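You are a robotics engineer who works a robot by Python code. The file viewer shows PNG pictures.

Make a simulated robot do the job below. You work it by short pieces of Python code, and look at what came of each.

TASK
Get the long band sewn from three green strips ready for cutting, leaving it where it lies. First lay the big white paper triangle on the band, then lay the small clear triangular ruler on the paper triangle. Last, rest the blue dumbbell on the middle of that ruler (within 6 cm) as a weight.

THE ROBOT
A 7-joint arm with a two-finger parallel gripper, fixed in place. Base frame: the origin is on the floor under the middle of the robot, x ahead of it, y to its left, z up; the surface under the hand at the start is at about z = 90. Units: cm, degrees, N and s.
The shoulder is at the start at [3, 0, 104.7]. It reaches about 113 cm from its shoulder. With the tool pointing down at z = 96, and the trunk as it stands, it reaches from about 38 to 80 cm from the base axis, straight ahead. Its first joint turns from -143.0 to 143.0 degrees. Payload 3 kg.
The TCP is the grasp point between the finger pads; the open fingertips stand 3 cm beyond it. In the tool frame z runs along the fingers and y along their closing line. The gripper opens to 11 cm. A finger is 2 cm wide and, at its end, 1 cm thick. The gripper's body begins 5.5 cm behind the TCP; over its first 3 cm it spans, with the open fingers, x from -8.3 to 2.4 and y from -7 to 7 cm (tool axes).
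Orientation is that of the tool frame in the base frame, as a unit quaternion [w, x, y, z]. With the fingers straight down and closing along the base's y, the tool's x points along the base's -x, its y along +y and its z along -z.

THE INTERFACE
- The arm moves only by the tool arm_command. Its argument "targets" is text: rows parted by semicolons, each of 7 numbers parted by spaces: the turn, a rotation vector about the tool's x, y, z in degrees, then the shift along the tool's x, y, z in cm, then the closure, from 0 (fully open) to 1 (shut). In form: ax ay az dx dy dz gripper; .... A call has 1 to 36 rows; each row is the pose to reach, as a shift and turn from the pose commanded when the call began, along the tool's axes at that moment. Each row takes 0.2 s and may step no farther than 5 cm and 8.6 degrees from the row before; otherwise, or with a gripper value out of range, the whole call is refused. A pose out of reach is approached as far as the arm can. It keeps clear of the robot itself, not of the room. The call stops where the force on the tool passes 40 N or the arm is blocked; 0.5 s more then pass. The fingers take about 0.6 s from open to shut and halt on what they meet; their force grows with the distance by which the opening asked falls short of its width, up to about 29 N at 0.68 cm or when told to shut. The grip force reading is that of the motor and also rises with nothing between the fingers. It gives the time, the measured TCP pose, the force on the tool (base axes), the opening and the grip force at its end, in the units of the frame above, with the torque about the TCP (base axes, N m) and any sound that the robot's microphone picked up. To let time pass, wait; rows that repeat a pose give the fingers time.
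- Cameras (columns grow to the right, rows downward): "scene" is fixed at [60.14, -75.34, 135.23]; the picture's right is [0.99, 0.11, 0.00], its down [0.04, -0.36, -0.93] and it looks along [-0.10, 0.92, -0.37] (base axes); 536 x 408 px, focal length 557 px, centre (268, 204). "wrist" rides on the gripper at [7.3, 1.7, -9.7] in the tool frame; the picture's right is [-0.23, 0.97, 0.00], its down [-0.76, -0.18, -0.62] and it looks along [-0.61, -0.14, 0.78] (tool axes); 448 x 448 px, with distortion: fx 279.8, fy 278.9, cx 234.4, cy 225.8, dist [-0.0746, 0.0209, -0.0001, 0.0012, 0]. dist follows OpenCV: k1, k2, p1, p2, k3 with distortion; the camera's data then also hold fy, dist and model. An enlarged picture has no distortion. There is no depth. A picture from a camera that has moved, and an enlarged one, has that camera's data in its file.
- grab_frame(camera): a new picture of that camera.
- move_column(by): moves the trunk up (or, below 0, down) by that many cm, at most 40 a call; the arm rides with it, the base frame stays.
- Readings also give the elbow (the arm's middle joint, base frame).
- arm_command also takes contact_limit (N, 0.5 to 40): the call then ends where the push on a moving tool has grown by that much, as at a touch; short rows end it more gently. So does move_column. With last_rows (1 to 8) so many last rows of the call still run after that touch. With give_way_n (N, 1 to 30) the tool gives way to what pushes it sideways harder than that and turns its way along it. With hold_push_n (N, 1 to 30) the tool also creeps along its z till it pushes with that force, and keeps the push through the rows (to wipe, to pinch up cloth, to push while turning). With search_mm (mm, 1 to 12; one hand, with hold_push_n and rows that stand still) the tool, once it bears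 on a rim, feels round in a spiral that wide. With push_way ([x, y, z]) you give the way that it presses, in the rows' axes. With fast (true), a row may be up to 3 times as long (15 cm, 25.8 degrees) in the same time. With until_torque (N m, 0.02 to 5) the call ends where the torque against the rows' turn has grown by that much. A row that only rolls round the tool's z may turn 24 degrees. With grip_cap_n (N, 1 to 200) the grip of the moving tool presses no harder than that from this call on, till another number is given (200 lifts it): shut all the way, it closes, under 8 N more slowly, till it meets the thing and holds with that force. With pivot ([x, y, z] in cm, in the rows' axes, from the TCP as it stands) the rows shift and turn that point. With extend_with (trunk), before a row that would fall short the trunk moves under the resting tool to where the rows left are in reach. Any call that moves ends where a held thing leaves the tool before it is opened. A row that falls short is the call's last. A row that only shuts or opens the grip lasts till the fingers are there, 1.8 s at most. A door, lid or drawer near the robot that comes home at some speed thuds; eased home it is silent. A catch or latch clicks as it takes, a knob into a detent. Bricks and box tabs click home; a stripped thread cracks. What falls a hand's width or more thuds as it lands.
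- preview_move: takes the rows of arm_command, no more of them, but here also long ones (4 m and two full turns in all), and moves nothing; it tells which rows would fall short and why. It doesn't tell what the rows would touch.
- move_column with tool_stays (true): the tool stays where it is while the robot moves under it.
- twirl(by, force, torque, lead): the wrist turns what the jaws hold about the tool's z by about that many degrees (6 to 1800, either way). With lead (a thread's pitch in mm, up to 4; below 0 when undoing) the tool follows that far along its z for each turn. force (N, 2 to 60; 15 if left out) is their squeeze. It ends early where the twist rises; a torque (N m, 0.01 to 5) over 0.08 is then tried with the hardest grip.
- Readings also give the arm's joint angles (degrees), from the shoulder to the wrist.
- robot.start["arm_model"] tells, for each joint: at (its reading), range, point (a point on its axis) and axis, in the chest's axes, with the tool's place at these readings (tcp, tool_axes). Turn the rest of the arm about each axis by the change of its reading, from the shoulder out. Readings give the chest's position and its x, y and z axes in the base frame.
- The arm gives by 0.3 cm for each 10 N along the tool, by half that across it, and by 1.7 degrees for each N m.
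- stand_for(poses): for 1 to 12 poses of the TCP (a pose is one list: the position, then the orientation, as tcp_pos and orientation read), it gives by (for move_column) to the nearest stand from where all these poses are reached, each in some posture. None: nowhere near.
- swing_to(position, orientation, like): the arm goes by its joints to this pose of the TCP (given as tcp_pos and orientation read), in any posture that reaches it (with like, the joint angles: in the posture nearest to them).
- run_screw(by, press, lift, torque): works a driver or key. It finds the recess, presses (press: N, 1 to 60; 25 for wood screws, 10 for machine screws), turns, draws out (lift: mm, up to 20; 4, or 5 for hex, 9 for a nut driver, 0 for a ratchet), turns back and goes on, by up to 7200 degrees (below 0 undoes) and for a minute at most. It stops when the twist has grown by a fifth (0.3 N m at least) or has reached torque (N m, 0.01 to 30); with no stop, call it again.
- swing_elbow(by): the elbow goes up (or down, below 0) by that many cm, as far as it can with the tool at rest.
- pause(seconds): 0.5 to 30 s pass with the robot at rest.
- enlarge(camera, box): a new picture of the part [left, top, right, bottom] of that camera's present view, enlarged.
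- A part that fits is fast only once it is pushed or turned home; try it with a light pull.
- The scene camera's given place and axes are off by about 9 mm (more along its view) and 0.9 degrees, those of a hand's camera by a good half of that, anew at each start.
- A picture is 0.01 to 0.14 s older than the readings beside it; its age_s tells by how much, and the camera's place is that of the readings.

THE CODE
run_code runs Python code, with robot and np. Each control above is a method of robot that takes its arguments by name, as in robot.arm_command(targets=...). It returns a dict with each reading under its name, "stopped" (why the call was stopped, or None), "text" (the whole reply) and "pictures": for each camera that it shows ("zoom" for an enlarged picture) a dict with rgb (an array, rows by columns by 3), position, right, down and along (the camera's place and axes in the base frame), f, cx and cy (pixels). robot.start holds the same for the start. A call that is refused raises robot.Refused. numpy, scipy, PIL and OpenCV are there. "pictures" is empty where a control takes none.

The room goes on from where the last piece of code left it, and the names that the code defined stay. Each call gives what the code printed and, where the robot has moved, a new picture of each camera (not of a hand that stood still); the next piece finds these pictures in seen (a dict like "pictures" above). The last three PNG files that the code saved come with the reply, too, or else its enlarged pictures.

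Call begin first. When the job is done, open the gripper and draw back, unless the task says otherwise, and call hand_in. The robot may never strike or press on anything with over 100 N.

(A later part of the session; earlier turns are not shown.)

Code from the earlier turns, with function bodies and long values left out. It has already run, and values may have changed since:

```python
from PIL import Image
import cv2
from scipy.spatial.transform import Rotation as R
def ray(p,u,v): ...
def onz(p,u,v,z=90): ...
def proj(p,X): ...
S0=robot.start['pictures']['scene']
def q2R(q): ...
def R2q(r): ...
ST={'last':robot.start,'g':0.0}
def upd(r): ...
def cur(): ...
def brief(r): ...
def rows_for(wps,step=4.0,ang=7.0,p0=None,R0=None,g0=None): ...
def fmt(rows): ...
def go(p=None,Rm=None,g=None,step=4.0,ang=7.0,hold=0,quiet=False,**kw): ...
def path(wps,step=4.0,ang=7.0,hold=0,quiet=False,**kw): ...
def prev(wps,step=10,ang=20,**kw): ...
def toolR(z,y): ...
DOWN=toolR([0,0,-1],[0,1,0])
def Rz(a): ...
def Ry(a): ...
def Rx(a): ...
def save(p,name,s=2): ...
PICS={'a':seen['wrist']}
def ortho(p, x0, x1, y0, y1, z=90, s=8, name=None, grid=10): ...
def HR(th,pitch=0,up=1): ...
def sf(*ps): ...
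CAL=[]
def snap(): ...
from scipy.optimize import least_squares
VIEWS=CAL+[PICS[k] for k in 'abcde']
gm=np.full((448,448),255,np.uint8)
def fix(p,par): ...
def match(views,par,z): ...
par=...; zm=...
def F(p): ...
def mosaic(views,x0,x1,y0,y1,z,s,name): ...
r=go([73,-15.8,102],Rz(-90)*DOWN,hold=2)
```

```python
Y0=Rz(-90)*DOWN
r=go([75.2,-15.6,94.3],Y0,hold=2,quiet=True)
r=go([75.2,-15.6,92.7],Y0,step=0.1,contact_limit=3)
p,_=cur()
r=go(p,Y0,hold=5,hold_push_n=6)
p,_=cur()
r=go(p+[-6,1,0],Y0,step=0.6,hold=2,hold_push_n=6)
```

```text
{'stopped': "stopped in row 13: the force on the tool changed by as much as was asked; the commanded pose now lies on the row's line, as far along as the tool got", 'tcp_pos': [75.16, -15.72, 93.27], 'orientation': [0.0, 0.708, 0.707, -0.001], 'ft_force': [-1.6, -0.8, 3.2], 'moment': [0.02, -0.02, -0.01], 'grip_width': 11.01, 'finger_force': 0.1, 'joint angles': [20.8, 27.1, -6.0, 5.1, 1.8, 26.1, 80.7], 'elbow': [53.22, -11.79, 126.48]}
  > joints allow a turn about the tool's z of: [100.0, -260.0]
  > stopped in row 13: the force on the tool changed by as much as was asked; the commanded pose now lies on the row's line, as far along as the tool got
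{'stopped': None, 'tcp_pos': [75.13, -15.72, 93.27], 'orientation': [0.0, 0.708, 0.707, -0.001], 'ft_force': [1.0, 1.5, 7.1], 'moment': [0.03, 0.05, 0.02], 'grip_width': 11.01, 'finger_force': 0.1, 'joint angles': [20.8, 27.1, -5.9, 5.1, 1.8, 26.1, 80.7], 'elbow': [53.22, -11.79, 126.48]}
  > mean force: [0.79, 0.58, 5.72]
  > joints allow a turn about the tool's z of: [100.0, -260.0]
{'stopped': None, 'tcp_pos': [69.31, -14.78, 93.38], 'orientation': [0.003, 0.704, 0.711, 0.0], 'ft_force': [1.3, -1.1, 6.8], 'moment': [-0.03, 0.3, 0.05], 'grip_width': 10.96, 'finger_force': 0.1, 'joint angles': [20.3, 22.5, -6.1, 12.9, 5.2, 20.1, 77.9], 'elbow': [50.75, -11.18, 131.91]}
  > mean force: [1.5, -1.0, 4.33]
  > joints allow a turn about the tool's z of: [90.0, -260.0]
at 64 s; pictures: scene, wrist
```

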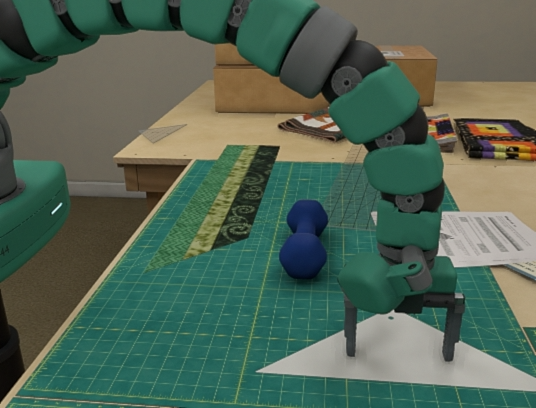

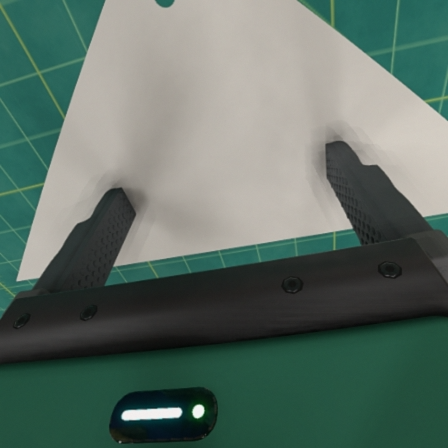

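```python
def tri(views_uv):
    A=np.zeros((3,3));b=np.zeros(3)
    for p,uv in views_uv:
        o,d=ray(p,*uv);M=np.eye(3)-np.outer(d,d);A+=M;b+=M@o
    return np.linalg.solve(A,b)
rf=F(PICS['f'])
cor=[((302.5,379.2),(57.3,-20.4,90.25)),((434.5,313),(75.2,-4.5,90.25)),((434.5,323.7),(74.8,-7.2,90.25)),((143,273.6),(29.9,3.1,90.3)),((248.5,237),(45.0,17.5,90.3)),((398,268.3),(71.3,8.4,90.3)),
((280,146),onz(rf,11,175,90.3)),((227,145),onz(rf,96,154,90.3)),((153.3,143.3),onz(rf,239.5,118,90.3)),((187,124.8),onz(rf,243,237,90.3)),((138.3,131.3),onz(rf,311,185,90.3))]
def rs(x): return np.r_[np.concatenate([proj(fix(S0,x),np.array(X,float))[0]-uv for uv,X in cor]),x[3:]*.3]
s_=least_squares(rs,np.zeros(6));spar=s_.x;print(spar,s_.fun)
def FS(p): return fix(p,spar)
PAP=np.array([[-18.0,-5.1],[-0.1,10.8],[18.1,-5.7]])
def rot2(a): c,s=np.cos(np.radians(a)),np.sin(np.radians(a));return np.array([[c,-s],[s,c]])
def verts(pose,T=None): return (PAP if T is None else T)@rot2(pose[2]).T+pose[:2]
def rays(p,uv):
    uv=np.asarray(uv,float)
    K=np.array([[p['f'],0,p['cx']],[0,p.get('fy',p['f']),p['cy']],[0,0,1]])
    xy=cv2.undistortPoints(uv[:,None],K,np.array(p.get('dist',np.zeros(5)),float))[:,0]
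    return p['along']+xy[:,:1]*p['right']+xy[:,1:]*p['down']
def onzs(p,uv,z): d=rays(p,uv);return p['position']+d*((z-p['position'][2])/d[:,2])[:,None]
def paper_pts(p,z=90.25):
    im=p['rgb'].astype(int);white=((im[...,0]>115)&(abs(im[...,0]-im[...,1])<22)&(abs(im[...,0]-im[...,2])<30)).astype('u1')
    green=((im[...,1]-im[...,0]>25)|((im[...,0]-im[...,2]>18)&(white==0))).astype('u1')
    e=(white>0)&(cv2.erode(white,np.ones((3,3)))==0)&(cv2.dilate(green,np.ones((5,5)))>0)
    v,u=np.nonzero(e);return onzs(p,np.c_[u,v],z)[:,:2]
def edist(P,V):
    D=[]
    for i in range(3):
        a,b=V[i],V[(i+1)%3];t=np.clip((P-a)@(b-a)/((b-a)@(b-a)),0,1);D.append(np.linalg.norm(P-a-t[:,None]*(b-a),axis=1))
    return np.min(D,0)
def fit_paper(ps,guess,z=90.25):
    P=np.vstack([paper_pts(p,z) for p in ps]);x=np.array(guess,float)
    for thr in(4,1.5,.6):
        Q=P[edist(P,verts(x))<thr];s=least_squares(lambda x:edist(Q,verts(x)),x,loss='cauchy',f_scale=thr/5);x=s.x
    print('paper',x,'n',len(Q),'res %.2f'%np.median(s.fun),'verts',verts(x).ravel());return x
pp=fit_paper([F(seen['wrist'])],[69.4,-14.4,0]);pp=fit_paper([FS(seen['scene'])],[69.4,-14.4,0]);fit_paper([FS(S0)],[75,-15,0])
```

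```text
[-0.48 -0.54  0.71  0.04  0.18  1.07] [-0.15 -0.23  0.15  0.02  0.31  0.01  0.5  -0.6  -0.85  1.5  -0.28 -0.2
  0.73 -0.26  0.2  -0.34 -0.22  0.27 -0.36 -0.12 -0.07 -0.01  0.01  0.05
  0.32]
paper [ 69.67 -14.37   0.46] n 976 res 0.06 verts [ 51.71 -19.61  69.48  -3.57  87.82 -19.92]
paper [ 69.4  -14.33   0.43] n 634 res 0.07 verts [ 51.44 -19.56  69.22  -3.53  87.54 -19.89]
paper [ 75.18 -15.2    0.01] n 595 res 0.05 verts [ 57.18 -20.31  75.07  -4.4   93.28 -20.9 ]
at 64 s; pictures: none, as the robot has not moved
```

```python
def yaw_of(Rm): y=Rm.apply([0,1,0]);return np.degrees(np.arctan2(y[1],y[0]))
def drag(targets,push=7,step=0.8,ang=1.5,**kw):
    p,Rm=cur();wps=[]
    # level the tool while going
    yaw=yaw_of(Rm)
    for t in targets:
        d=t[2]-pp[2];xy=np.array(t[:2])+rot2(d)@(p[:2]-pp[:2])
        wps.append((np.r_[xy,p[2]],Rz(yaw+d-90)*DOWN,None))
    return path(wps,step,ang,hold=2,hold_push_n=push,**kw)
def look_paper(g):
    w=robot.grab_frame(camera='wrist')['pictures']['wrist'];s=robot.grab_frame(camera='scene')['pictures']['scene']
    a=fit_paper([F(w)],g);b=fit_paper([FS(s)],g);return (a+b)/2
pp=np.array([69.5,-14.35,.45])
t=(57,-13.3,22);r=drag([(64,-14,8),t]);pp=look_paper(t)
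```

```text
{'stopped': None, 'tcp_pos': [56.98, -13.69, 93.29], 'orientation': [-0.001, 0.561, 0.828, 0.0], 'ft_force': [2.8, -0.5, 9.4], 'moment': [-0.11, 0.18, 0.06], 'grip_width': 10.95, 'finger_force': 0.0, 'joint angles': [16.5, 16.8, -2.5, 23.2, 5.5, 12.3, 51.3], 'elbow': [44.67, -10.0, 137.28]}
  > mean force: [1.96, 0.62, 7.27]
  > joints allow a turn about the tool's z of: [130.0, -240.0]
paper [ 57.21 -13.21  21.47] n 972 res 0.06 verts [ 42.32 -24.55  53.16  -3.2   76.14 -11.89]
paper [ 57.05 -13.07  21.72] n 653 res 0.07 verts [ 42.21 -24.47  52.96  -3.08  75.97 -11.67]
at 68 s; pictures: scene, wrist
```

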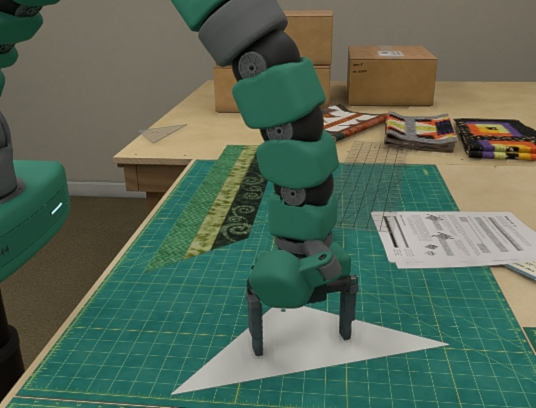

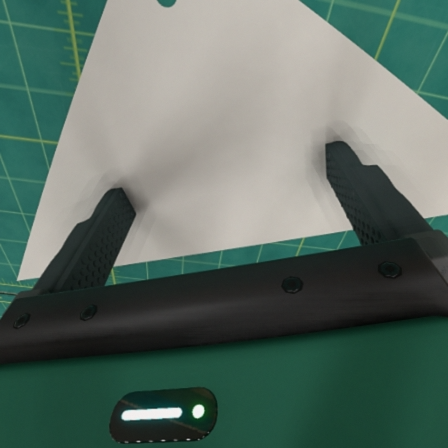

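```python
t=(43,-10.4,40);r=drag([(50,-11.6,32),t]);pp=look_paper(t)
p,Rm=cur()
plan=[(35.5,-9.3,47),(34.5,-7.8,60),(36.5,-7.2,75),(38.5,-7.8,90),(40,-9.7,105),(40,-12.8,120),(38,-16.7,135),(27.5,-16.7,135)]
for t in plan: print(t,verts(np.array(t)).ravel())
for tilt in (0,15,25):
    wps=[]
    for t in plan:
        Rm=Rz(t[2]-90)*Ry(tilt)*DOWN
        wps.append((np.r_[t[:2],90.2]-3*Rm.apply([0,0,1]),Rm,None))
    print(tilt);prev(wps,step=20,ang=40)
```

```text
{'stopped': None, 'tcp_pos': [43.0, -10.96, 93.28], 'orientation': [-0.001, 0.421, 0.907, 0.0], 'ft_force': [3.4, -1.2, 6.9], 'moment': [-0.15, 0.09, 0.04], 'grip_width': 10.96, 'finger_force': 0.0, 'joint angles': [15.2, 12.2, 0.3, 32.3, -1.9, 4.7, 36.0], 'elbow': [37.96, -10.04, 140.27]}
  > mean force: [1.91, -0.26, 7.35]
  > joints allow a turn about the tool's z of: [190.0, -260.0]
paper [ 43.17 -10.47  40.09] n 972 res 0.02 verts [ 32.68 -25.96  36.14  -2.27  60.69  -3.17]
paper [ 43.04 -10.3   40.31] n 644 res 0.08 verts [ 32.61 -25.83  35.97  -2.13  60.53  -2.94]
(35.5, -9.3, 47) [ 26.95 -25.94  27.53  -2.01  52.01   0.05]
(34.5, -7.8, 60) [ 29.92 -25.94  25.1   -2.49  48.49   5.03]
(36.5, -7.2, 75) [ 36.77 -25.91  26.04  -4.5   46.69   8.81]
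(38.5, -7.8, 90) [ 43.6 -25.8  27.7  -7.9  44.2  10.3]
(40, -9.7, 105) [ 49.58 -25.77  29.59 -12.59  40.82   9.26]
(40, -12.8, 120) [ 53.42 -25.84  30.7  -18.29  35.89   5.73]
(38, -16.7, 135) [ 54.33 -25.82  30.43 -24.41  29.23   0.13]
(27.5, -16.7, 135) [ 43.83 -25.82  19.93 -24.41  18.73   0.13]
0
would fall short: row 1, 2, 3, 8 (row 1: joint 4 at its end (1 is at the shoulder); short by 0.4 cm and 0.0 degrees; the last pose is in reach with the trunk moved by -20.0 cm; with extend_with the robot looks for a place from which the rows are in reach)
15
would fall short: row 8 (row 8: joint 4 at its end (1 is at the shoulder); short by 2.0 cm and 0.0 degrees; the last pose is in reach with the trunk moved by -15.0 cm; with extend_with the robot looks for a place from which the rows are in reach)
25
every row is in reach
at 72 s; pictures: scene, wrist
```

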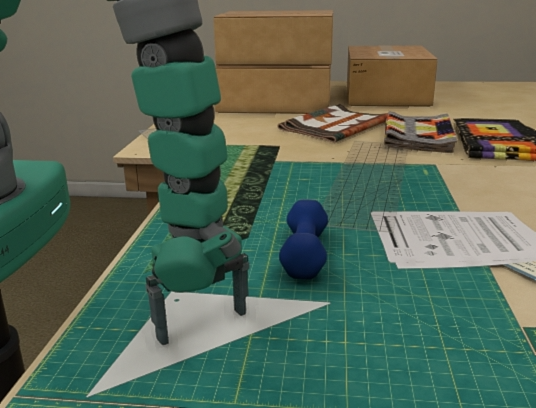

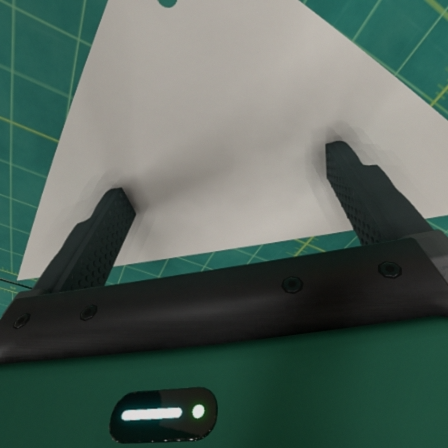

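```python
p,Rm=cur();Rm=Rz(yaw_of(Rm)-90)*DOWN
r=go(p+[0,0,4],Rm,step=1,hold=1,quiet=True)
r=upd(robot.move_column(by=-20,tool_stays=True));brief(r);print(r['trunk travel left (down, up)'])
wps=[(np.r_[t[:2],93.2],Rz(t[2]-90)*DOWN,None) for t in plan];prev(wps,step=20,ang=40)
```

```text
{'stopped': None, 'tcp_pos': [42.87, -10.92, 96.98], 'orientation': [0.001, 0.421, 0.907, 0.003], 'ft_force': [-0.4, -0.4, 0.2], 'moment': [0.05, 0.0, 0.03], 'grip_width': 11.01, 'finger_force': 0.0, 'joint angles': [15.0, 3.3, 0.9, 28.4, -1.8, 18.8, 35.4], 'elbow': [25.22, -6.42, 136.68]}
[-22.5, 26.5]
every row is in reach
at 77 s; pictures: scene, wrist
```

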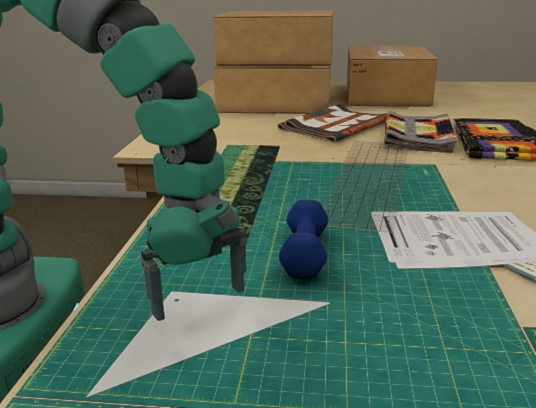

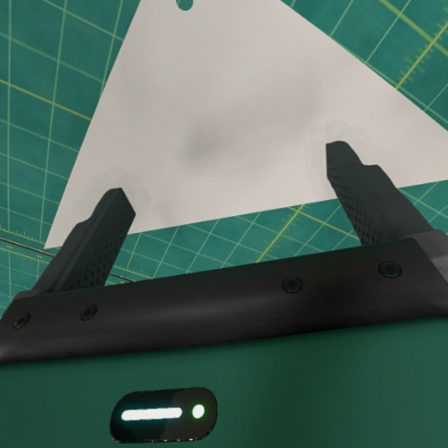

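```python
def touch(Rm,xy,z0=94.2,z1=92.7):
    go(np.r_[xy,z0],Rm,hold=1,quiet=True)
    r=go(np.r_[xy,z1],Rm,step=0.1,contact_limit=3,quiet=True);print('touch',r['tcp_pos'],r['ft_force'],r['moment'])
    r=go(cur()[0],Rm,hold=4,hold_push_n=7,quiet=True);print('push',r['tcp_pos'],r['ft_force'],r['moment'])
touch(Rz(40.2-90)*DOWN,[43.1,-10.8])
pp=look_paper(pp)
t=(34.5,-7.7,60);r=drag([(34.8,-9.2,47),t]);pp=look_paper(t)
t=(38.5,-7.6,90);r=drag([(36.3,-7.1,75),t]);pp=look_paper(t)
```

```text
touch [43.22, -11.1, 93.34] [0.7, 0.5, 1.3] [-0.01, 0.01, 0.0]
push [43.19, -11.13, 93.33] [2.3, 0.8, 4.1] [-0.04, -0.07, -0.04]
paper [ 43.04 -10.49  40.2 ] n 965 res 0.02 verts [ 32.58 -26.    35.99  -2.3   60.54  -3.16]
paper [ 42.97 -10.29  40.37] n 645 res 0.08 verts [ 32.56 -25.83  35.9   -2.12  60.45  -2.91]
{'stopped': None, 'tcp_pos': [34.81, -8.26, 93.23], 'orientation': [0.0, 0.262, 0.965, 0.0], 'ft_force': [-0.5, -2.6, 6.8], 'moment': [-0.04, -0.02, -0.09], 'grip_width': 11.01, 'finger_force': 0.0, 'joint angles': [13.9, 0.3, 3.2, 33.9, -9.3, 14.6, 23.0], 'elbow': [20.2, -6.44, 135.91]}
  > mean force: [-0.31, -1.88, 6.92]
  > joints allow a turn about the tool's z of: [200.0, -230.0]
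paper [34.48 -7.68 59.67] n 966 res 0.04 verts [ 29.8  -25.79  25.11  -2.32  48.54   5.06]
paper [34.5  -7.55 59.8 ] n 587 res 0.07 verts [ 29.85 -25.67  25.12  -2.2   48.53   5.23]
{'stopped': None, 'tcp_pos': [39.12, -8.01, 93.22], 'orientation': [-0.002, 0.001, 1.0, 0.0], 'ft_force': [-2.0, 1.0, 4.9], 'moment': [-0.05, 0.05, -0.02], 'grip_width': 11.0, 'finger_force': 0.1, 'joint angles': [9.5, 2.2, 7.9, 31.7, -21.2, 16.2, 3.2], 'elbow': [23.65, -8.7, 135.01]}
  > mean force: [-1.78, 1.59, 7.0]
  > joints allow a turn about the tool's z of: [230.0, -200.0]
paper [38.59 -7.66 89.52] n 969 res 0.02 verts [ 43.54 -25.7   27.79  -7.67  44.44  10.39]
paper [38.47 -7.47 89.57] n 476 res 0.06 verts [ 43.43 -25.51  27.67  -7.49  44.3   10.59]
at 92 s; pictures: scene, wrist
```

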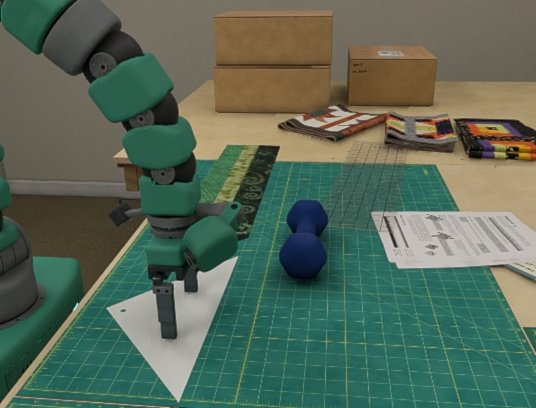

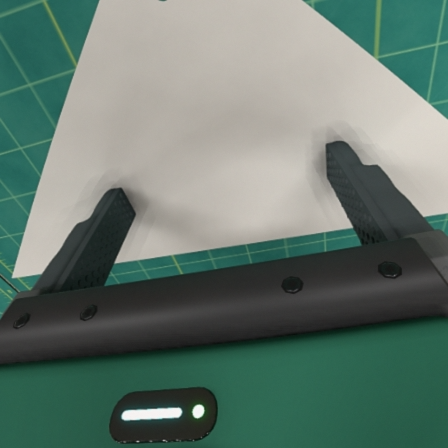

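```python
t=(39,-15.9,132);r=drag([(40.3,-9.6,105),(40.5,-12.7,120),t]);pp=look_paper(t)
t=(32,-15.9,132);r=drag([t]);pp=look_paper(t)
```

```text
{'stopped': None, 'tcp_pos': [39.78, -15.75, 93.3], 'orientation': [0.002, -0.364, 0.931, 0.001], 'ft_force': [-0.1, 2.3, 5.9], 'moment': [0.01, 0.01, -0.04], 'grip_width': 11.01, 'finger_force': 0.1, 'joint angles': [14.6, 3.0, 17.9, 29.9, -42.7, 19.3, -37.5], 'elbow': [21.48, -17.27, 132.65]}
  > mean force: [0.12, 2.19, 5.97]
  > joints allow a turn about the tool's z of: [280.0, -140.0]
paper [ 39.13 -15.85 132.24] n 965 res 0.05 verts [ 55.01 -25.75  31.2  -23.18  31.18   1.38]
paper [ 39.26 -15.54 131.92] n 499 res 0.05 verts [ 55.08 -25.53  31.29 -22.83  31.41   1.74]
{'stopped': None, 'tcp_pos': [32.6, -15.93, 93.24], 'orientation': [0.001, -0.362, 0.932, 0.0], 'ft_force': [2.4, -0.1, 6.9], 'moment': [0.13, 0.03, -0.04], 'grip_width': 10.97, 'finger_force': 0.1, 'joint angles': [24.7, 0.3, 17.5, 33.4, -44.6, 18.2, -38.2], 'elbow': [15.31, -17.28, 133.64]}
  > mean force: [2.69, -0.1, 7.53]
  > joints allow a turn about the tool's z of: [290.0, -150.0]
paper [ 32.08 -15.91 132.26] n 1037 res 0.06 verts [ 47.96 -25.8   24.15 -23.25  24.12   1.32]
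paper [ 32.09 -15.78 132.09] n 530 res 0.05 verts [ 47.94 -25.72  24.14 -23.1   24.19   1.47]
at 100 s; pictures: scene, wrist
```

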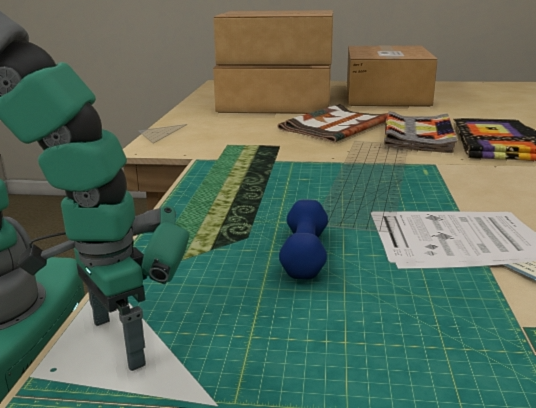

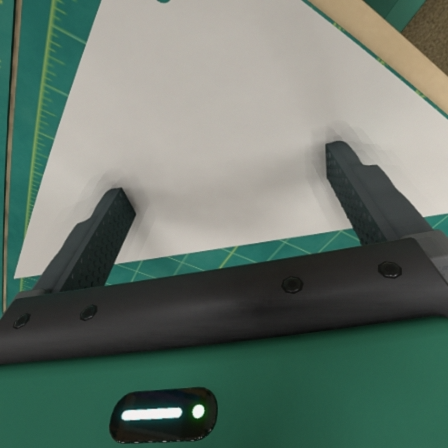

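```python
p,Rm=cur();Rm=Rz(42.3)*DOWN
go(p+[0,0,1.5],Rm,step=.5,hold=1,quiet=True)
touch(Rm,[35.0,-18.1])
pp=look_paper(pp)
t=(27.2,-15.85,132.2);r=drag([t],step=.5);pp=look_paper(t)
p,_=cur()
go(p+[0,0,1.5],Rm,step=.3,hold=1,quiet=True)
r=go(p+[2,0,12],Rm,hold=2)
pp=look_paper(pp)
r=robot.enlarge(camera='scene',box=[0,288,158,408])
```

```text
touch [34.99, -18.09, 93.43] [0.6, 0.5, 2.3] [0.02, 0.03, 0.01]
push [34.99, -18.1, 93.43] [-1.1, 0.3, 8.2] [0.0, 0.04, -0.11]
paper [ 31.8  -15.92 132.58] n 711 res 0.02 verts [ 47.74 -25.73  23.92 -23.3   23.75   1.26]
paper [ 32.1  -15.79 132.28] n 502 res 0.05 verts [ 47.98 -25.68  24.17 -23.13  24.14   1.44]
{'stopped': None, 'tcp_pos': [30.3, -17.92, 93.24], 'orientation': [0.001, -0.362, 0.932, 0.0], 'ft_force': [3.2, 1.0, 7.9], 'moment': [-0.02, -0.07, -0.01], 'grip_width': 11.04, 'finger_force': 0.0, 'joint angles': [30.8, -0.1, 18.2, 34.0, -46.4, 18.3, -41.8], 'elbow': [12.87, -18.31, 133.42]}
  > mean force: [2.4, 0.58, 7.07]
  > joints allow a turn about the tool's z of: [290.0, -140.0]
paper [ 27.16 -15.92 132.6 ] n 741 res 0.02 verts [ 43.09 -25.71  19.27 -23.3   19.1    1.27]
paper [ 27.51 -15.82 132.35] n 483 res 0.06 verts [ 43.4  -25.68  19.59 -23.16  19.53   1.4 ]
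{'stopped': None, 'tcp_pos': [32.43, -18.19, 105.05], 'orientation': [-0.002, -0.361, 0.932, 0.001], 'ft_force': [0.0, 0.0, 0.2], 'moment': [0.0, 0.02, -0.01], 'grip_width': 11.04, 'finger_force': 0.1, 'joint angles': [16.4, -2.6, 20.4, 27.8, -41.0, 27.2, -44.8], 'elbow': [10.14, -17.17, 137.48]}
  > mean force: [-0.37, -0.22, 0.96]
  > joints allow a turn about the tool's z of: [290.0, -140.0]
paper [ 27.23 -15.98 132.59] n 791 res 0.05 verts [ 43.16 -25.78  19.35 -23.36  19.18   1.21]
paper [ 27.51 -15.85 132.39] n 577 res 0.08 verts [ 43.42 -25.71  19.6  -23.21  19.52   1.36]
at 112 s; pictures: scene, wrist, 135_zoom.png
```

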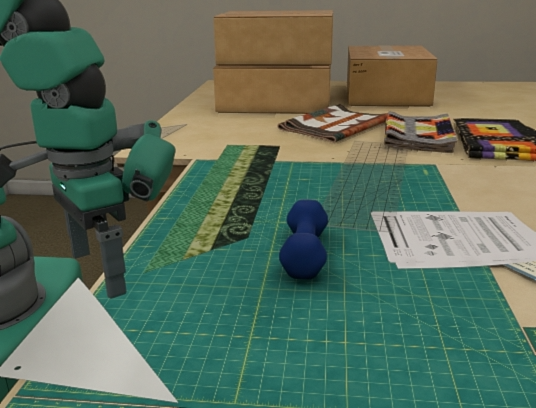

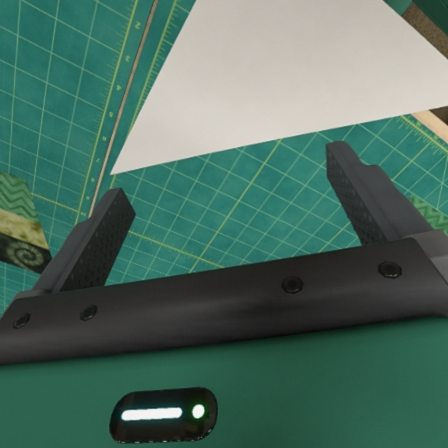

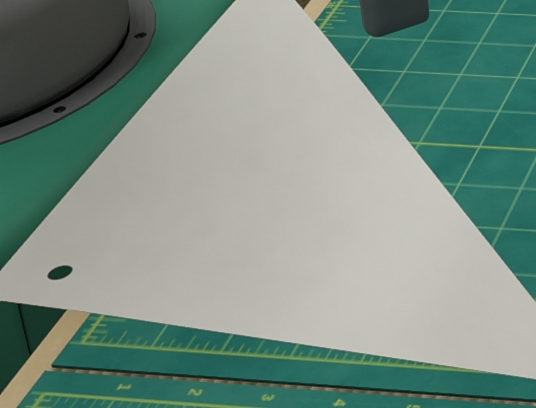

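```python
for up in (1,-1):
    print('UP',up)
    wps=[([34,-24,110],HR(42,89.9,up),None),([22,-34,108],HR(42,45,up),None),([12,-32,102],HR(42,0,up),None),([14,-28.2,90.3],None,None),([19.4,-23.3,90.3],None,None),([19.4,-23.3,102],None,None),
     ([40,-25,112],HR(10,30,up),None),([55,0,115],HR(0,40,up),None),([45,35,112],HR(0,35,up),None),([30,42,105],HR(0,25,up),None),([29,42,96],HR(0,22,up),None)]
    prev(wps,step=60,ang=120)
```

```text
UP 1
would fall short: row 10, 11 (row 10: joint 3, 7 at its end (1 is at the shoulder); short by 2.0 cm and 2.0 degrees; another posture of the arm reaches the last pose; with extend_with the robot looks for a place from which the rows are in reach)
UP -1
would fall short: row 2, 3, 4, 5, 6, 7 (row 2: joint 3, 7 at its end (1 is at the shoulder); short by 3.0 cm and 9.0 degrees; another posture of the arm reaches the last pose; with extend_with the robot looks for a place from which the rows are in reach)
at 112 s; pictures: scene, wrist
```

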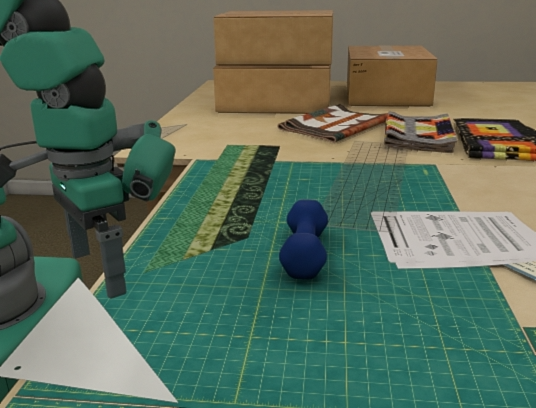

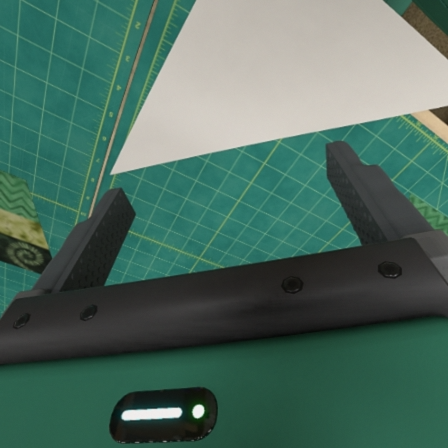

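```python
AM=robot.start['arm_model'];AT=np.array(AM['at']);AX=np.array(AM['axis']);PT=np.array(AM['point']);RNG=np.array(AM['range'])
CH0=np.array(robot.start['chest position'])
def fk(q,trunk):
    Rm=np.eye(3);t=np.zeros(3);pts=[]
    for i in range(7):
        pts.append(Rm@PT[i]+t)
        Ri=cv2.Rodrigues(AX[i]*np.radians(q[i]-AT[i]))[0]
        t=t+Rm@(PT[i]-Ri@PT[i]);Rm=Rm@Ri
    off=CH0+[0,0,trunk]
    return Rm@AM['tcp']+t+off,Rm@np.array(AM['tool_axes']).T,np.array(pts)+off
def trunk(): return ST['last']['chest position'][2]-CH0[2]
r=ST['last'];p,M,pts=fk(r['joint angles'],trunk());print(p,r['tcp_pos'],np.degrees((R.from_matrix(M).inv()*cur()[1]).magnitude()))
print(fk([-64.5, 21.6, -13.0, 1.2, 11.6, 34.3, 1.8],0)[0],[8.03, 72.06, 118.26])
print(fk([20.8, 27.1, -5.9, 5.1, 1.8, 26.1, 80.7],0)[0],[75.13, -15.72, 93.27])
MID=RNG.mean(1);HALF=(RNG[:,1]-RNG[:,0])/2
def ik(p,Rm,tr,q0,w=.5):
    Mt=Rm.as_matrix()
    def f(q):
        pp_,M,_=fk(q,tr);u=(q-MID)/HALF
        return np.r_[pp_-p,40*cv2.Rodrigues(Mt.T@M)[0].ravel(),w*u**3*.3]
    s=least_squares(f,np.clip(q0,RNG[:,0]+.1,RNG[:,1]-.1),bounds=(RNG[:,0],RNG[:,1]),x_scale=HALF,max_nfev=60)
    return s.x,np.linalg.norm(s.fun[:6])
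def ikall(p,Rm,tr,n=14):
    rng=np.random.default_rng(0);out=[]
    for i in range(n):
        q0=MID+HALF*rng.uniform(-.8,.8,7);q0[0]=-np.degrees(np.arctan2(p[1],p[0]));q0[3]=abs(q0[3])
        q,e=ik(np.array(p,float),Rm,tr,q0)
        if e<.3 and not any(abs((q-o)/HALF).max()<.15 for o in out): out.append(q)
    for q in out: print('   ',q.round(0),'elbow',fk(q,tr)[2][3].round(0),'use %.2f'%abs((q-MID)/HALF).max())
    return out
for tr in(-20,0):
  for up in (1,-1):
    print('trunk',tr,'up',up)
    print(' pick');ikall([19.4,-23.3,90.3],HR(42,0,up),tr)
    print(' lay');ikall([29,42,96],HR(0,22,up),tr)
```

```text
[ 35.37 -18.43 108.87] [32.43, -18.19, 105.05] 0.4159167509142291
[ 10.5   67.94 109.35] [8.03, 72.06, 118.26]
[ 64.92 -13.98  85.91] [75.13, -15.72, 93.27]
trunk -20 up 1
 pick
    [100.  17. -15.  31.  61.  36. -98.] elbow [  7. -39. 117.] use 0.91
    [ 82.  17.  30.  29.   1.  28. -58.] elbow [-11. -34. 111.] use 0.85
    [ 87.  18.  19.  30.  17.  28. -71.] elbow [ -8. -38. 113.] use 0.73
    [  76.   18.    6.   36. -125.  -24.   79.] elbow [  9. -40. 116.] use 0.96
    [  76.   19.   -3.   36. -113.  -28.   70.] elbow [ 15. -39. 115.] use 0.95
 lay
    [ -84.   13.  -15.   31.  -60.   17. -115.] elbow [ -4.  36. 124.] use 0.77
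    [ -81.   13.  -22.   30.  -45.   15. -124.] elbow [ -6.  35. 122.] use 0.73
    [-74.  13.  13.  31.  61. -26.  65.] elbow [ 22.  31. 125.] use 0.77
    [-70.  12.   1.  31.  76. -21.  70.] elbow [ 17.  33. 128.] use 0.79
    [-67.  11.  -8.  32.  88. -17.  71.] elbow [ 11.  34. 128.] use 0.80
trunk -20 up -1
 pick
    [ 88.  19.  16.  30.  21.  28. 107.] elbow [ -8. -38. 114.] use 0.74
    [  76.   19.    0.   36. -117.  -27. -107.] elbow [ 13. -40. 115.] use 0.96
 lay
    [-80.  13. -22.  30. -44.  15.  55.] elbow [ -7.  35. 122.] use 0.73
    [-90.  12.  -0.  32. -83.  23.  72.] elbow [  3.  36. 128.] use 0.81
    [ -73.   13.   10.   31.   65.  -25. -113.] elbow [ 21.  32. 126.] use 0.78
    [-87.  13.  -8.  31. -73.  20.  71.] elbow [ -1.  36. 126.] use 0.80
    [ -67.   11.   -9.   32.   89.  -17. -109.] elbow [ 10.  34. 129.] use 0.80
    [ -70.   12.    2.   31.   74.  -22. -110.] elbow [ 17.  33. 127.] use 0.79
    [-83.  13. -17.  31. -57.  17.  63.] elbow [ -5.  36. 124.] use 0.76
trunk 0 up 1
 pick
    [124.  28. -27.  21.  69.  33. -82.] elbow [ -0. -36. 116.] use 0.88
    [ 79.  28.  16.  22.  27.  31. -84.] elbow [ -1. -38. 116.] use 0.81
    [  73.   28.    4.   28. -121.  -27.   76.] elbow [ 12. -39. 116.] use 0.74
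    [  81.   29.   -7.   28. -109.  -28.   74.] elbow [ 14. -38. 115.] use 0.73
 lay
    [-61.  21. -14.  27.  90. -18.  84.] elbow [ 13.  39. 130.] use 0.63
    [ -96.   21.   11.   28. -103.   26.  -93.] elbow [  7.  41. 129.] use 0.68
    [-78.  22. -18.  27. -64.  19. -98.] elbow [ -2.  40. 126.] use 0.62
    [-80.  22.  16.  26.  54. -25.  77.] elbow [ 21.  36. 127.] use 0.63
    [ -68.   21.  -31.   25.  -41.   18. -112.] elbow [ -3.  36. 125.] use 0.87
    [-95.  21.  36.  24.  33. -25.  63.] elbow [ 21.  30. 124.] use 0.99
    [-74.  22.   7.  27.  64. -23.  81.] elbow [ 19.  38. 128.] use 0.62
    [-67.  22.  -4.  27.  77. -21.  84.] elbow [ 17.  39. 129.] use 0.63
trunk 0 up -1
 pick
    [  74.   28.    3.   28. -120.  -27. -105.] elbow [ 12. -39. 116.] use 0.73
    [81. 28. 14. 22. 29. 31. 95.] elbow [ -1. -39. 116.] use 0.80
    [  64.   28.   16.   28. -137.  -25.  -98.] elbow [  8. -38. 116.] use 0.84
    [  91.   29.  -18.   27.  -97.  -30. -105.] elbow [ 15. -36. 115.] use 0.77
 lay
    [-76.  22. -21.  26. -58.  18.  79.] elbow [ -2.  39. 126.] use 0.60
    [ -99.   20.   20.   28. -114.   28.   83.] elbow [ 10.  39. 130.] use 0.72
    [ -78.   22.   13.   26.   57.  -24. -101.] elbow [ 21.  37. 127.] use 0.62
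    [-61.  21. -14.  27.  90. -19. -96.] elbow [ 13.  39. 130.] use 0.63
    [-67.  22.  -4.  27.  76. -21. -96.] elbow [ 17.  39. 129.] use 0.63
    [-89.  22.  -1.  28. -89.  22.  89.] elbow [  3.  42. 128.] use 0.67
at 112 s; pictures: none, as the robot has not moved
```

```python
r=go([42,-30,118],Rz(0)*DOWN,quiet=True)
r=upd(robot.move_column(by=15,tool_stays=True));brief(r)
Rm=HR(-30,30,1);p=[55,-38,118]
q=ikall(p,Rm,trunk())
print(' pre');q2=ikall([14,-34,108],HR(42,0,1),trunk())
```

```text
{'stopped': None, 'tcp_pos': [41.91, -29.71, 118.05], 'orientation': [-0.001, 0.0, 1.0, -0.002], 'ft_force': [0.5, 0.1, 0.3], 'moment': [0.0, 0.02, -0.02], 'grip_width': 11.04, 'finger_force': 0.0, 'joint angles': [16.5, 4.9, 18.0, 20.6, -35.4, 27.1, -20.9], 'elbow': [20.75, -21.34, 150.78]}
    [ 52.   7. -23.  32. 150.  15. -32.] elbow [ 32. -12. 145.] use 0.91
    [  26.    7.   24.   32. -164.   12. -150.] elbow [ 20. -26. 144.] use 1.00
    [33.  8. 10. 25. -9. -1. 78.] elbow [ 25. -23. 148.] use 0.55
 pre
    [106.  17.  -9.  25.  53.  39. -76.] elbow [ -1. -39. 133.] use 1.00
    [ 89.  17.  17.  24.  21.  36. -61.] elbow [ -9. -37. 131.] use 0.93
    [  85.   17.    5.   31. -135.  -29.   97.] elbow [  3. -40. 133.] use 0.83
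at 117 s; pictures: scene, wrist
```

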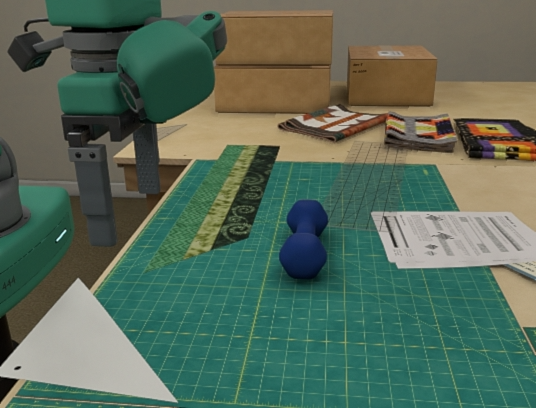

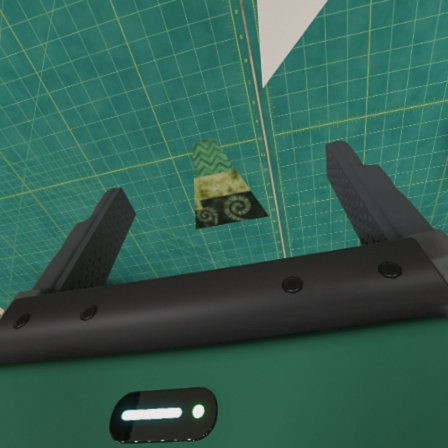

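```python
def swing(p,Rm,like=None):
    kw={} if like is None else dict(like=[float(v) for v in like])
    r=upd(robot.swing_to(position=[float(v) for v in p],orientation=R2q(Rm),**kw));brief(r);return r
swing([58,-22,118],HR(-20,10,1),[20,9,0,27,0,-10,88])
wps=[([36,-32,112],HR(10,5,1),None),([14,-33,104],HR(42,0,1),None),([14,-28.2,90.3],None,None),([19.4,-23.3,90.3],None,None),([19.4,-23.3,102],None,None),
     ([40,-25,110],HR(15,5,1),None),([58,0,112],HR(0,5,1),None),([48,35,110],HR(0,10,1),None),([30,42,105],HR(0,20,1),None),([29,42,96],HR(0,22,1),None)]
prev(wps,step=60,ang=120)
```

```text
Traceback (most recent call last):
  File "code24", line 5, in <module>
    swing([58,-22,118],HR(-20,10,1),[20,9,0,27,0,-10,88])
    ~~~~~^^^^^^^^^^^^^^^^^^^^^^^^^^^^^^^^^^^^^^^^^^^^^^^^
  File "code24", line 4, in swing
    r=upd(robot.swing_to(position=[float(v) for v in p],orientation=R2q(Rm),**kw));brief(r);return r
          ~~~~~~~~~~~~~~^^^^^^^^^^^^^^^^^^^^^^^^^^^^^^^^^^^^^^^^^^^^^^^^^^^^^^^^^
Refused: it found no way there; nothing moved
at 117 s; pictures: scene, wrist
```

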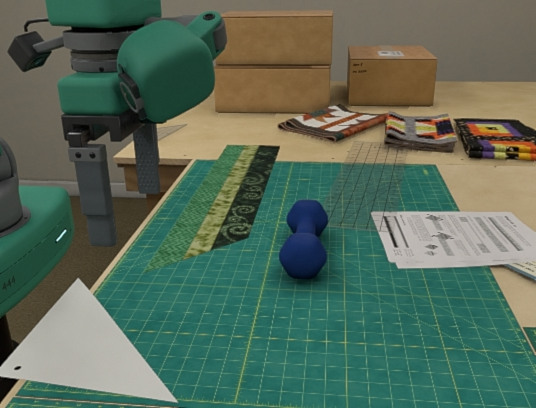

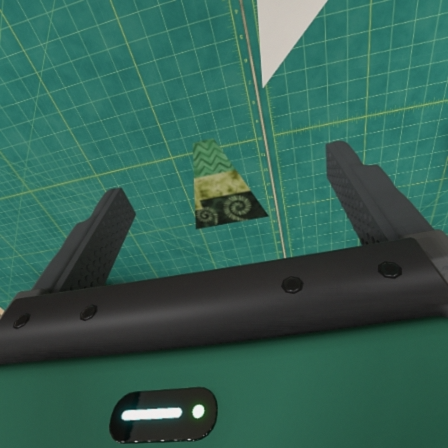

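```python
w1=[([50,-20,116],HR(-22,89.9,1),None),([62,-25,116],HR(-22,45,1),None),([64,-26,116],HR(-22,5,1),None)]
wps=[([38,-32,112],HR(10,5,1),None),([14,-33,104],HR(42,0,1),None),([14,-28.2,90.3],None,None),([19.4,-23.3,90.3],None,None),([19.4,-23.3,102],None,None),
     ([40,-25,110],HR(15,5,1),None),([58,0,112],HR(0,5,1),None),([48,35,110],HR(0,10,1),None),([30,42,105],HR(0,20,1),None),([29,42,96],HR(0,22,1),None)]
prev(w1+wps[:5],step=60,ang=120)
r=path(w1,hold=1)
prev(wps,step=60,ang=120)
```

```text
would fall short: row 4, 5, 6 (row 4: joint 4 at its end (1 is at the shoulder); short by 19.7 cm and 26.0 degrees; another posture of the arm reaches the last pose; with extend_with the robot looks for a place from which the rows are in reach)
{'stopped': None, 'tcp_pos': [64.05, -25.99, 116.23], 'orientation': [0.56, 0.611, 0.411, 0.379], 'ft_force': [-0.1, -0.9, 0.3], 'moment': [-0.02, 0.01, 0.0], 'grip_width': 11.04, 'finger_force': 0.0, 'joint angles': [23.5, 8.8, 3.5, 34.1, -4.3, -22.7, 85.2], 'elbow': [31.37, -14.51, 139.78]}
  > joints allow a turn about the tool's z of: [130.0, -320.0]
would fall short: row 1, 2, 6, 7, 8, 9, 10 (row 1: joint 4 at its end (1 is at the shoulder); short by 19.3 cm and 22.0 degrees; another posture of the arm reaches the last pose; with extend_with the robot looks for a place from which the rows are in reach)
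at 124 s; pictures: scene, wrist
```

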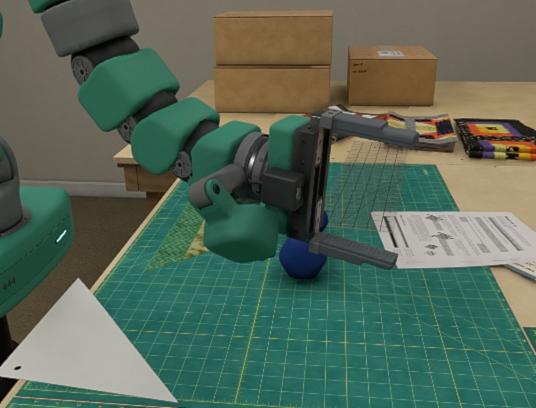

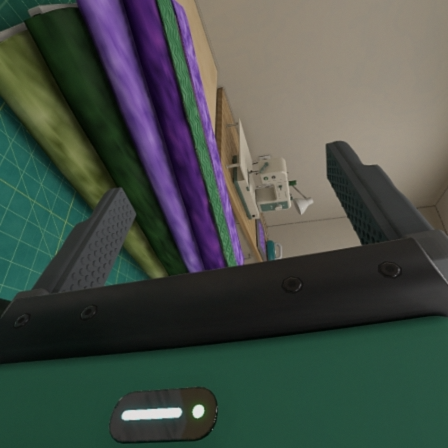

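```python
DATA=[([-50.39,7.53,.18,22.54,-.37,22.43,50.41],[35.36,38.8,118.35],0),([1.9,17.8,3.1,5.7,-6,39.1,-8.7],[63.68,-8.49,122.32],0),([5.8,13.7,6.7,13.5,-8.3,25.7,-13.8],[65.95,-16.02,119.51],0),
([16.1,14.3,3.8,22.6,-7.9,15.4,-15.9],[55.81,-18.84,100.69],0),([19.4,6.8,2.3,21.8,-12.3,31.9,-19],[38.23,-18.85,122.17],0),([-23.4,8.6,-11.8,17.3,32,33.6,32.3],[36.1,34.84,123.63],0),
([-64.5,21.6,-13,1.2,11.6,34.3,1.8],[8.03,72.06,118.26],0),([-21.2,7.2,21.6,22.6,-49.7,19.9,-145.4],[58.17,.07,114.11],0),([9,6,-12.4,26.4,42.5,18.6,95.5],[52.09,4.99,114.12],0),([.7,9.1,5.6,28,-36.1,14.9,-68.6],[49.78,-10.25,105.95],0),
([15,12.4,1.6,31,-9,6.3,-8.3],[44.92,-11.89,94.22],0),([21.8,23.1,-6.3,7.3,4.6,27.1,79.5],[72.9,-15.93,102.1],0),([20.8,27.1,-6,5.1,1.8,26.1,80.7],[75.16,-15.72,93.27],0),([16.5,16.8,-2.5,23.2,5.5,12.3,51.3],[56.98,-13.69,93.29],0),
([15,3.3,.9,28.4,-1.8,18.8,35.4],[42.87,-10.92,96.98],-20),([13.9,.3,3.2,33.9,-9.3,14.6,23],[34.81,-8.26,93.23],-20),([14.6,3,17.9,29.9,-42.7,19.3,-37.5],[39.78,-15.75,93.3],-20),([16.4,-2.6,20.4,27.8,-41,27.2,-44.8],[32.43,-18.19,105.05],-20),
([16.5,4.9,18,20.6,-35.4,27.1,-20.9],[41.91,-29.71,118.05],-5),([23.5,8.8,3.5,34.1,-4.3,-22.7,85.2],[64.05,-25.99,116.23],-5)]
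def e3(ax,a):
    c,s=np.cos(a),np.sin(a)
    return np.array([[1,0,0],[0,c,-s],[0,s,c]]) if ax=='x' else np.array([[c,0,s],[0,1,0],[-s,0,c]]) if ax=='y' else np.array([[c,-s,0],[s,c,0],[0,0,1]])
def fk2(q,tr,L,seq):
    q=np.radians(q);M=e3('z',-q[0]);p=np.array([3.02,0,104.7+tr]);pts=[p]
    for (j,ax,sg),l in zip(seq,L):
        p=p+M[:,2]*l;pts.append(p);M=M@e3(ax,sg*q[j])
    p=p+M[:,2]*L[-1];pts.append(p)
    return p,M,np.array(pts)
best=None
for s3 in(1,-1):
  for s5 in(1,-1):
    seq=[(1,'y',1)]*3+[(2,'x',s3)]*2+[(3,'y',1)]*4+[(4,'z',s5)]+[(5,'y',1)]*3+[(6,'z',1)]
    L0=np.array([15,7,7,7,7,7,7,7,7,4,6,6,6,4,10.])
    s=least_squares(lambda L:np.r_[np.concatenate([fk2(q,tr,L,seq)[0]-p for q,p,tr in DATA]),(L-L0)*.01],L0)
    print(s3,s5,np.abs(s.fun).max(),s.x.round(1))
    if best is None or s.cost<best[0]:best=(s.cost,s.x,seq)
_,LL,SEQ=best
print(fk2(DATA[0][0],0,LL,SEQ)[1],fk2(DATA[-1][0],0,LL,SEQ)[1],cur()[1].as_matrix())
```

```text
1 1 0.2186438663900585 [ 6.4 12.2  2.7  8.8  6.9  7.7  6.8  6.6  8.2  6.   8.   5.1  9.3  6.3
 12.3]
1 -1 10.557144401569966 [  -8.   -18.6   66.3    2.4 -106.2   77.2   26.5   34.7  -40.4   12.1
   14.1   28.   -25.    10.    15.9]
-1 1 19.668576426975967 [ -40.6  -35.4  149.7   54.7 -170.1  -40.6  232.6 -173.3   60.6   -0.8
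    1.2   26.4  -30.2    8.2   14.2]
-1 -1 16.487174499436506 [ -35.7  -26.6  128.5   51.3 -102.4 -102.   277.9 -254.   125.6  -28.2
  -26.2  131.4 -143.7   32.7   38.7]
[[-1.  0. -0.]
 [ 0.  1. -0.]
 [ 0. -0. -1.]] [[ 0.38  0.07  0.92]
 [ 0.93 -0.03 -0.38]
 [ 0.    1.   -0.08]] [[ 0.37  0.08  0.92]
 [ 0.93 -0.03 -0.37]
 [ 0.    1.   -0.09]]
at 124 s; pictures: none, as the robot has not moved
```

```python
def fk(q,tr): return fk2(np.array(q,float),tr,LL,SEQ)
def ikall(p,Rm,tr,n=14):
    rng=np.random.default_rng(0);out=[]
    for i in range(n):
        q0=MID+HALF*rng.uniform(-.8,.8,7);q0[0]=-np.degrees(np.arctan2(p[1],p[0]));q0[3]=abs(q0[3])
        q,e=ik(np.array(p,float),Rm,tr,q0,w=1)
        if e<.3 and not any(abs((q-o)/HALF).max()<.3 for o in out): out.append(q)
    for q in out: print('   ',q.round(0),'elbow',fk(q,tr)[2][7].round(0),'fore',fk(q,tr)[2][10].round(0),'use %.2f'%abs((q-MID)/HALF).max())
    return out
for tr in(-20,-5,5):
    print('trunk',tr)
    print(' pick');ikall([19.4,-23.3,90.3],HR(42,0,1),tr)
    print(' pre');ikall([14,-33,102],HR(42,0,1),tr)
    print(' lay');ikall([29,42,96],HR(0,22,1),tr)
```

```text
trunk -20
 pick
    [ 91.  16.  19.  31.  16.  28. -66.] elbow [ -8. -26. 120.] fore [ -8. -39. 105.] use 0.78
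    [  98.   16.   -1.   31. -138.  -32.   95.] elbow [ -0. -28. 122.] fore [ -2. -41. 108.] use 0.84
 pre
    [ 88.  13.  21.  24.  20.  38. -49.] elbow [ -8. -23. 124.] fore [-12. -40. 116.] use 0.98
    [  96.   13.   11.   25. -150.  -39.  123.] elbow [ -6. -24. 125.] fore [-10. -41. 117.] use 1.00
 lay
    [ -86.    9.  -12.   32.  -63.   18. -123.] elbow [ -2.  19. 129.] fore [ -1.  35. 119.] use 0.80
    [-88.   9.  -5.  32. 106. -21.  61.] elbow [  1.  19. 130.] fore [  2.  35. 120.] use 0.81
trunk -5
 pick
    [ 85.  24.  18.  27.  19.  27. -82.] elbow [ -4. -34. 124.] fore [ -5. -42. 106.] use 0.70
    [ 102.   24.   -7.   28. -130.  -30.   85.] elbow [ -0. -36. 125.] fore [ -1. -44. 107.] use 0.79
 pre
    [ 89.  20.  17.  23.  19.  35. -67.] elbow [ -6. -30. 131.] fore [-10. -45. 118.] use 0.91
    [ 103.   20.    0.   24. -143.  -36.  104.] elbow [ -4. -32. 132.] fore [ -8. -46. 119.] use 0.93
 lay
    [ -83.   16.  -16.   31.  -65.   16. -101.] elbow [ -3.  28. 135.] fore [ -1.  40. 120.] use 0.79
    [-87.  16.  -7.  32. 101. -20.  84.] elbow [  0.  29. 136.] fore [  1.  41. 121.] use 0.80
trunk 5
 pick
    [ 86.  30.  10.  24.  31.  29. -92.] elbow [ -1. -37. 125.] fore [ -3. -44. 107.] use 0.76
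    [ 104.   30.   -7.   24. -132.  -29.   86.] elbow [ -2. -37. 126.] fore [ -2. -44. 107.] use 0.81
 pre
    [ 90.  25.  13.  22.  24.  35. -76.] elbow [ -5. -35. 134.] fore [ -8. -47. 119.] use 0.89
    [ 106.   25.   -4.   22. -139.  -35.  100.] elbow [ -5. -35. 135.] fore [ -7. -48. 120.] use 0.90
 lay
    [-84.  22. -11.  30. 103. -19.  92.] elbow [  0.  34. 138.] fore [  1.  43. 121.] use 0.72
    [-80.  21. -18.  29. -68.  18. -90.] elbow [ -1.  33. 138.] fore [ -0.  42. 121.] use 0.71
at 124 s; pictures: none, as the robot has not moved
```

```python
def WP(phi,rho,z,th,pitch=0,g=None):
    Rm=HR(th,pitch,1);d=Rm.apply([0,0,1]);return (np.array([rho*np.cos(np.radians(phi))+24*d[0],rho*np.sin(np.radians(phi))+24*d[1],z]),Rm,g)
wps=[WP(-38,46,113,-14,3),WP(-55,46,110,-2),WP(-70,45,107,12),WP(-85,45,104,28),WP(-97,45,101,42,0,0.65)]
print([w[0] for w in wps])
r=prev(wps+[([13.5,-28.6,90.4],None,None),([19.4,-23.3,90.4],None,None)],step=60,ang=120)
if r['text'].startswith('every'): r=path(wps,step=3.5,ang=5,hold=2)
```

```text
[array([ 59.5 , -34.12, 113.  ]), array([ 50.37, -38.52, 110.  ]), array([ 38.87, -37.3 , 107.  ]), array([ 25.11, -33.56, 104.  ]), array([ 12.35, -28.61, 101.  ])]
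every row is in reach
{'stopped': None, 'tcp_pos': [12.58, -28.73, 100.98], 'orientation': [0.287, 0.288, 0.645, 0.647], 'ft_force': [0.6, 0.0, -0.4], 'moment': [-0.02, 0.02, 0.0], 'grip_width': 3.81, 'finger_force': 0.0, 'joint angles': [110.8, 18.7, -8.4, 26.3, -136.4, -36.4, 95.2], 'elbow': [-6.01, -42.37, 125.06]}
  > mean force: [-0.45, -0.11, -0.54]
  > joints allow a turn about the tool's z of: [80.0, -280.0]
at 129 s; pictures: scene, wrist
```

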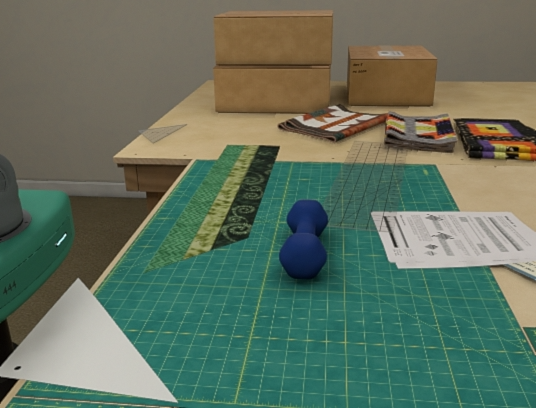

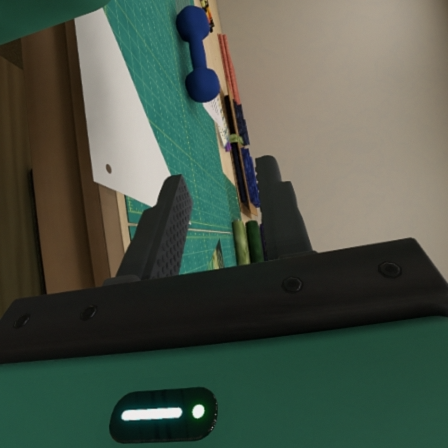

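```python
RP=HR(42.5,0,1);dP=RP.apply([0,0,1]);APX=np.array([19.35,-23.3,90.25])
print('apex px',proj(F(seen['wrist']),APX))
r=go(APX-6*dP+[0,0,.1],RP,step=1.5,hold=3,contact_limit=8)
w=F(robot.grab_frame(camera='wrist')['pictures']['wrist'])
print('apex px',proj(w,APX))
r=robot.enlarge(camera='wrist',box=[130,60,330,260])
```

```text
apex px [[ 93.43 177.02]]
{'stopped': None, 'tcp_pos': [14.88, -27.16, 90.38], 'orientation': [0.286, 0.283, 0.649, 0.646], 'ft_force': [0.1, 0.6, 0.3], 'moment': [0.02, 0.02, -0.01], 'grip_width': 3.81, 'finger_force': 0.1, 'joint angles': [109.4, 24.1, -9.1, 25.1, -134.2, -32.8, 90.6], 'elbow': [-4.93, -44.54, 114.32]}
  > mean force: [-0.36, 0.15, -0.4]
  > joints allow a turn about the tool's z of: [80.0, -270.0]
apex px [[225.28 159.83]]
at 134 s; pictures: scene, wrist, 154_zoom.png
```

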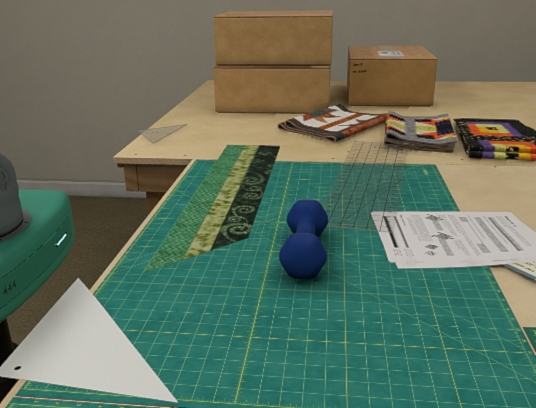

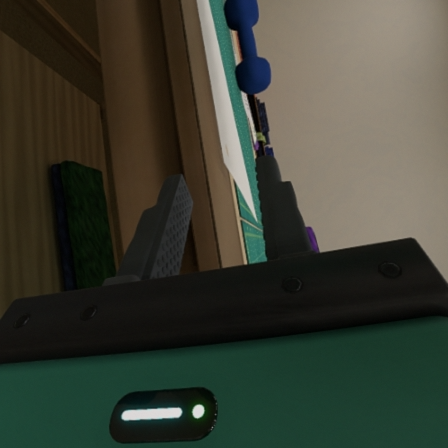

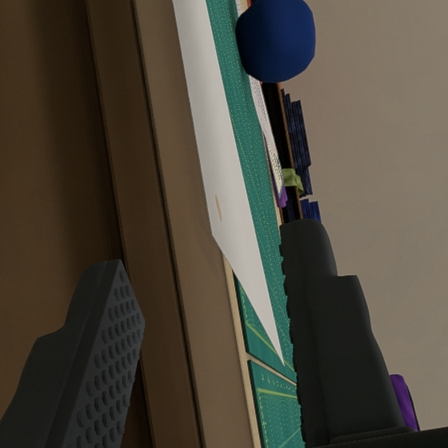

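```python
r=go(APX-0.2*dP+[0,0,.1],RP,step=.6,hold=2,contact_limit=4)
if r['stopped'] is None:
    r=path([(None,None,g) for g in(.72,.8,.86,.92,.96,1,1,1,1)])
    r=robot.enlarge(camera='wrist',box=[130,60,330,260])
```

```text
{'stopped': None, 'tcp_pos': [19.3, -23.72, 90.06], 'orientation': [0.285, 0.285, 0.646, 0.648], 'ft_force': [-0.6, -0.1, -0.8], 'moment': [0.01, -0.02, 0.0], 'grip_width': 3.81, 'finger_force': 0.0, 'joint angles': [103.0, 23.8, -8.6, 27.4, -129.4, -31.1, 85.3], 'elbow': [-0.61, -44.39, 113.66]}
  > mean force: [0.34, -0.28, 0.19]
  > joints allow a turn about the tool's z of: [80.0, -270.0]
{'stopped': None, 'tcp_pos': [19.3, -23.67, 90.1], 'orientation': [0.285, 0.285, 0.646, 0.648], 'ft_force': [0.2, -1.2, 1.1], 'moment': [-0.02, -0.02, 0.01], 'grip_width': 0.17, 'finger_force': 29.3, 'joint angles': [103.0, 23.8, -8.6, 27.4, -129.4, -31.1, 85.2], 'elbow': [-0.41, -44.53, 113.56]}
  > mean force: [0.02, -0.04, -0.02]
  > joints allow a turn about the tool's z of: [80.0, -270.0]
at 139 s; pictures: scene, wrist, 158_zoom.png
```

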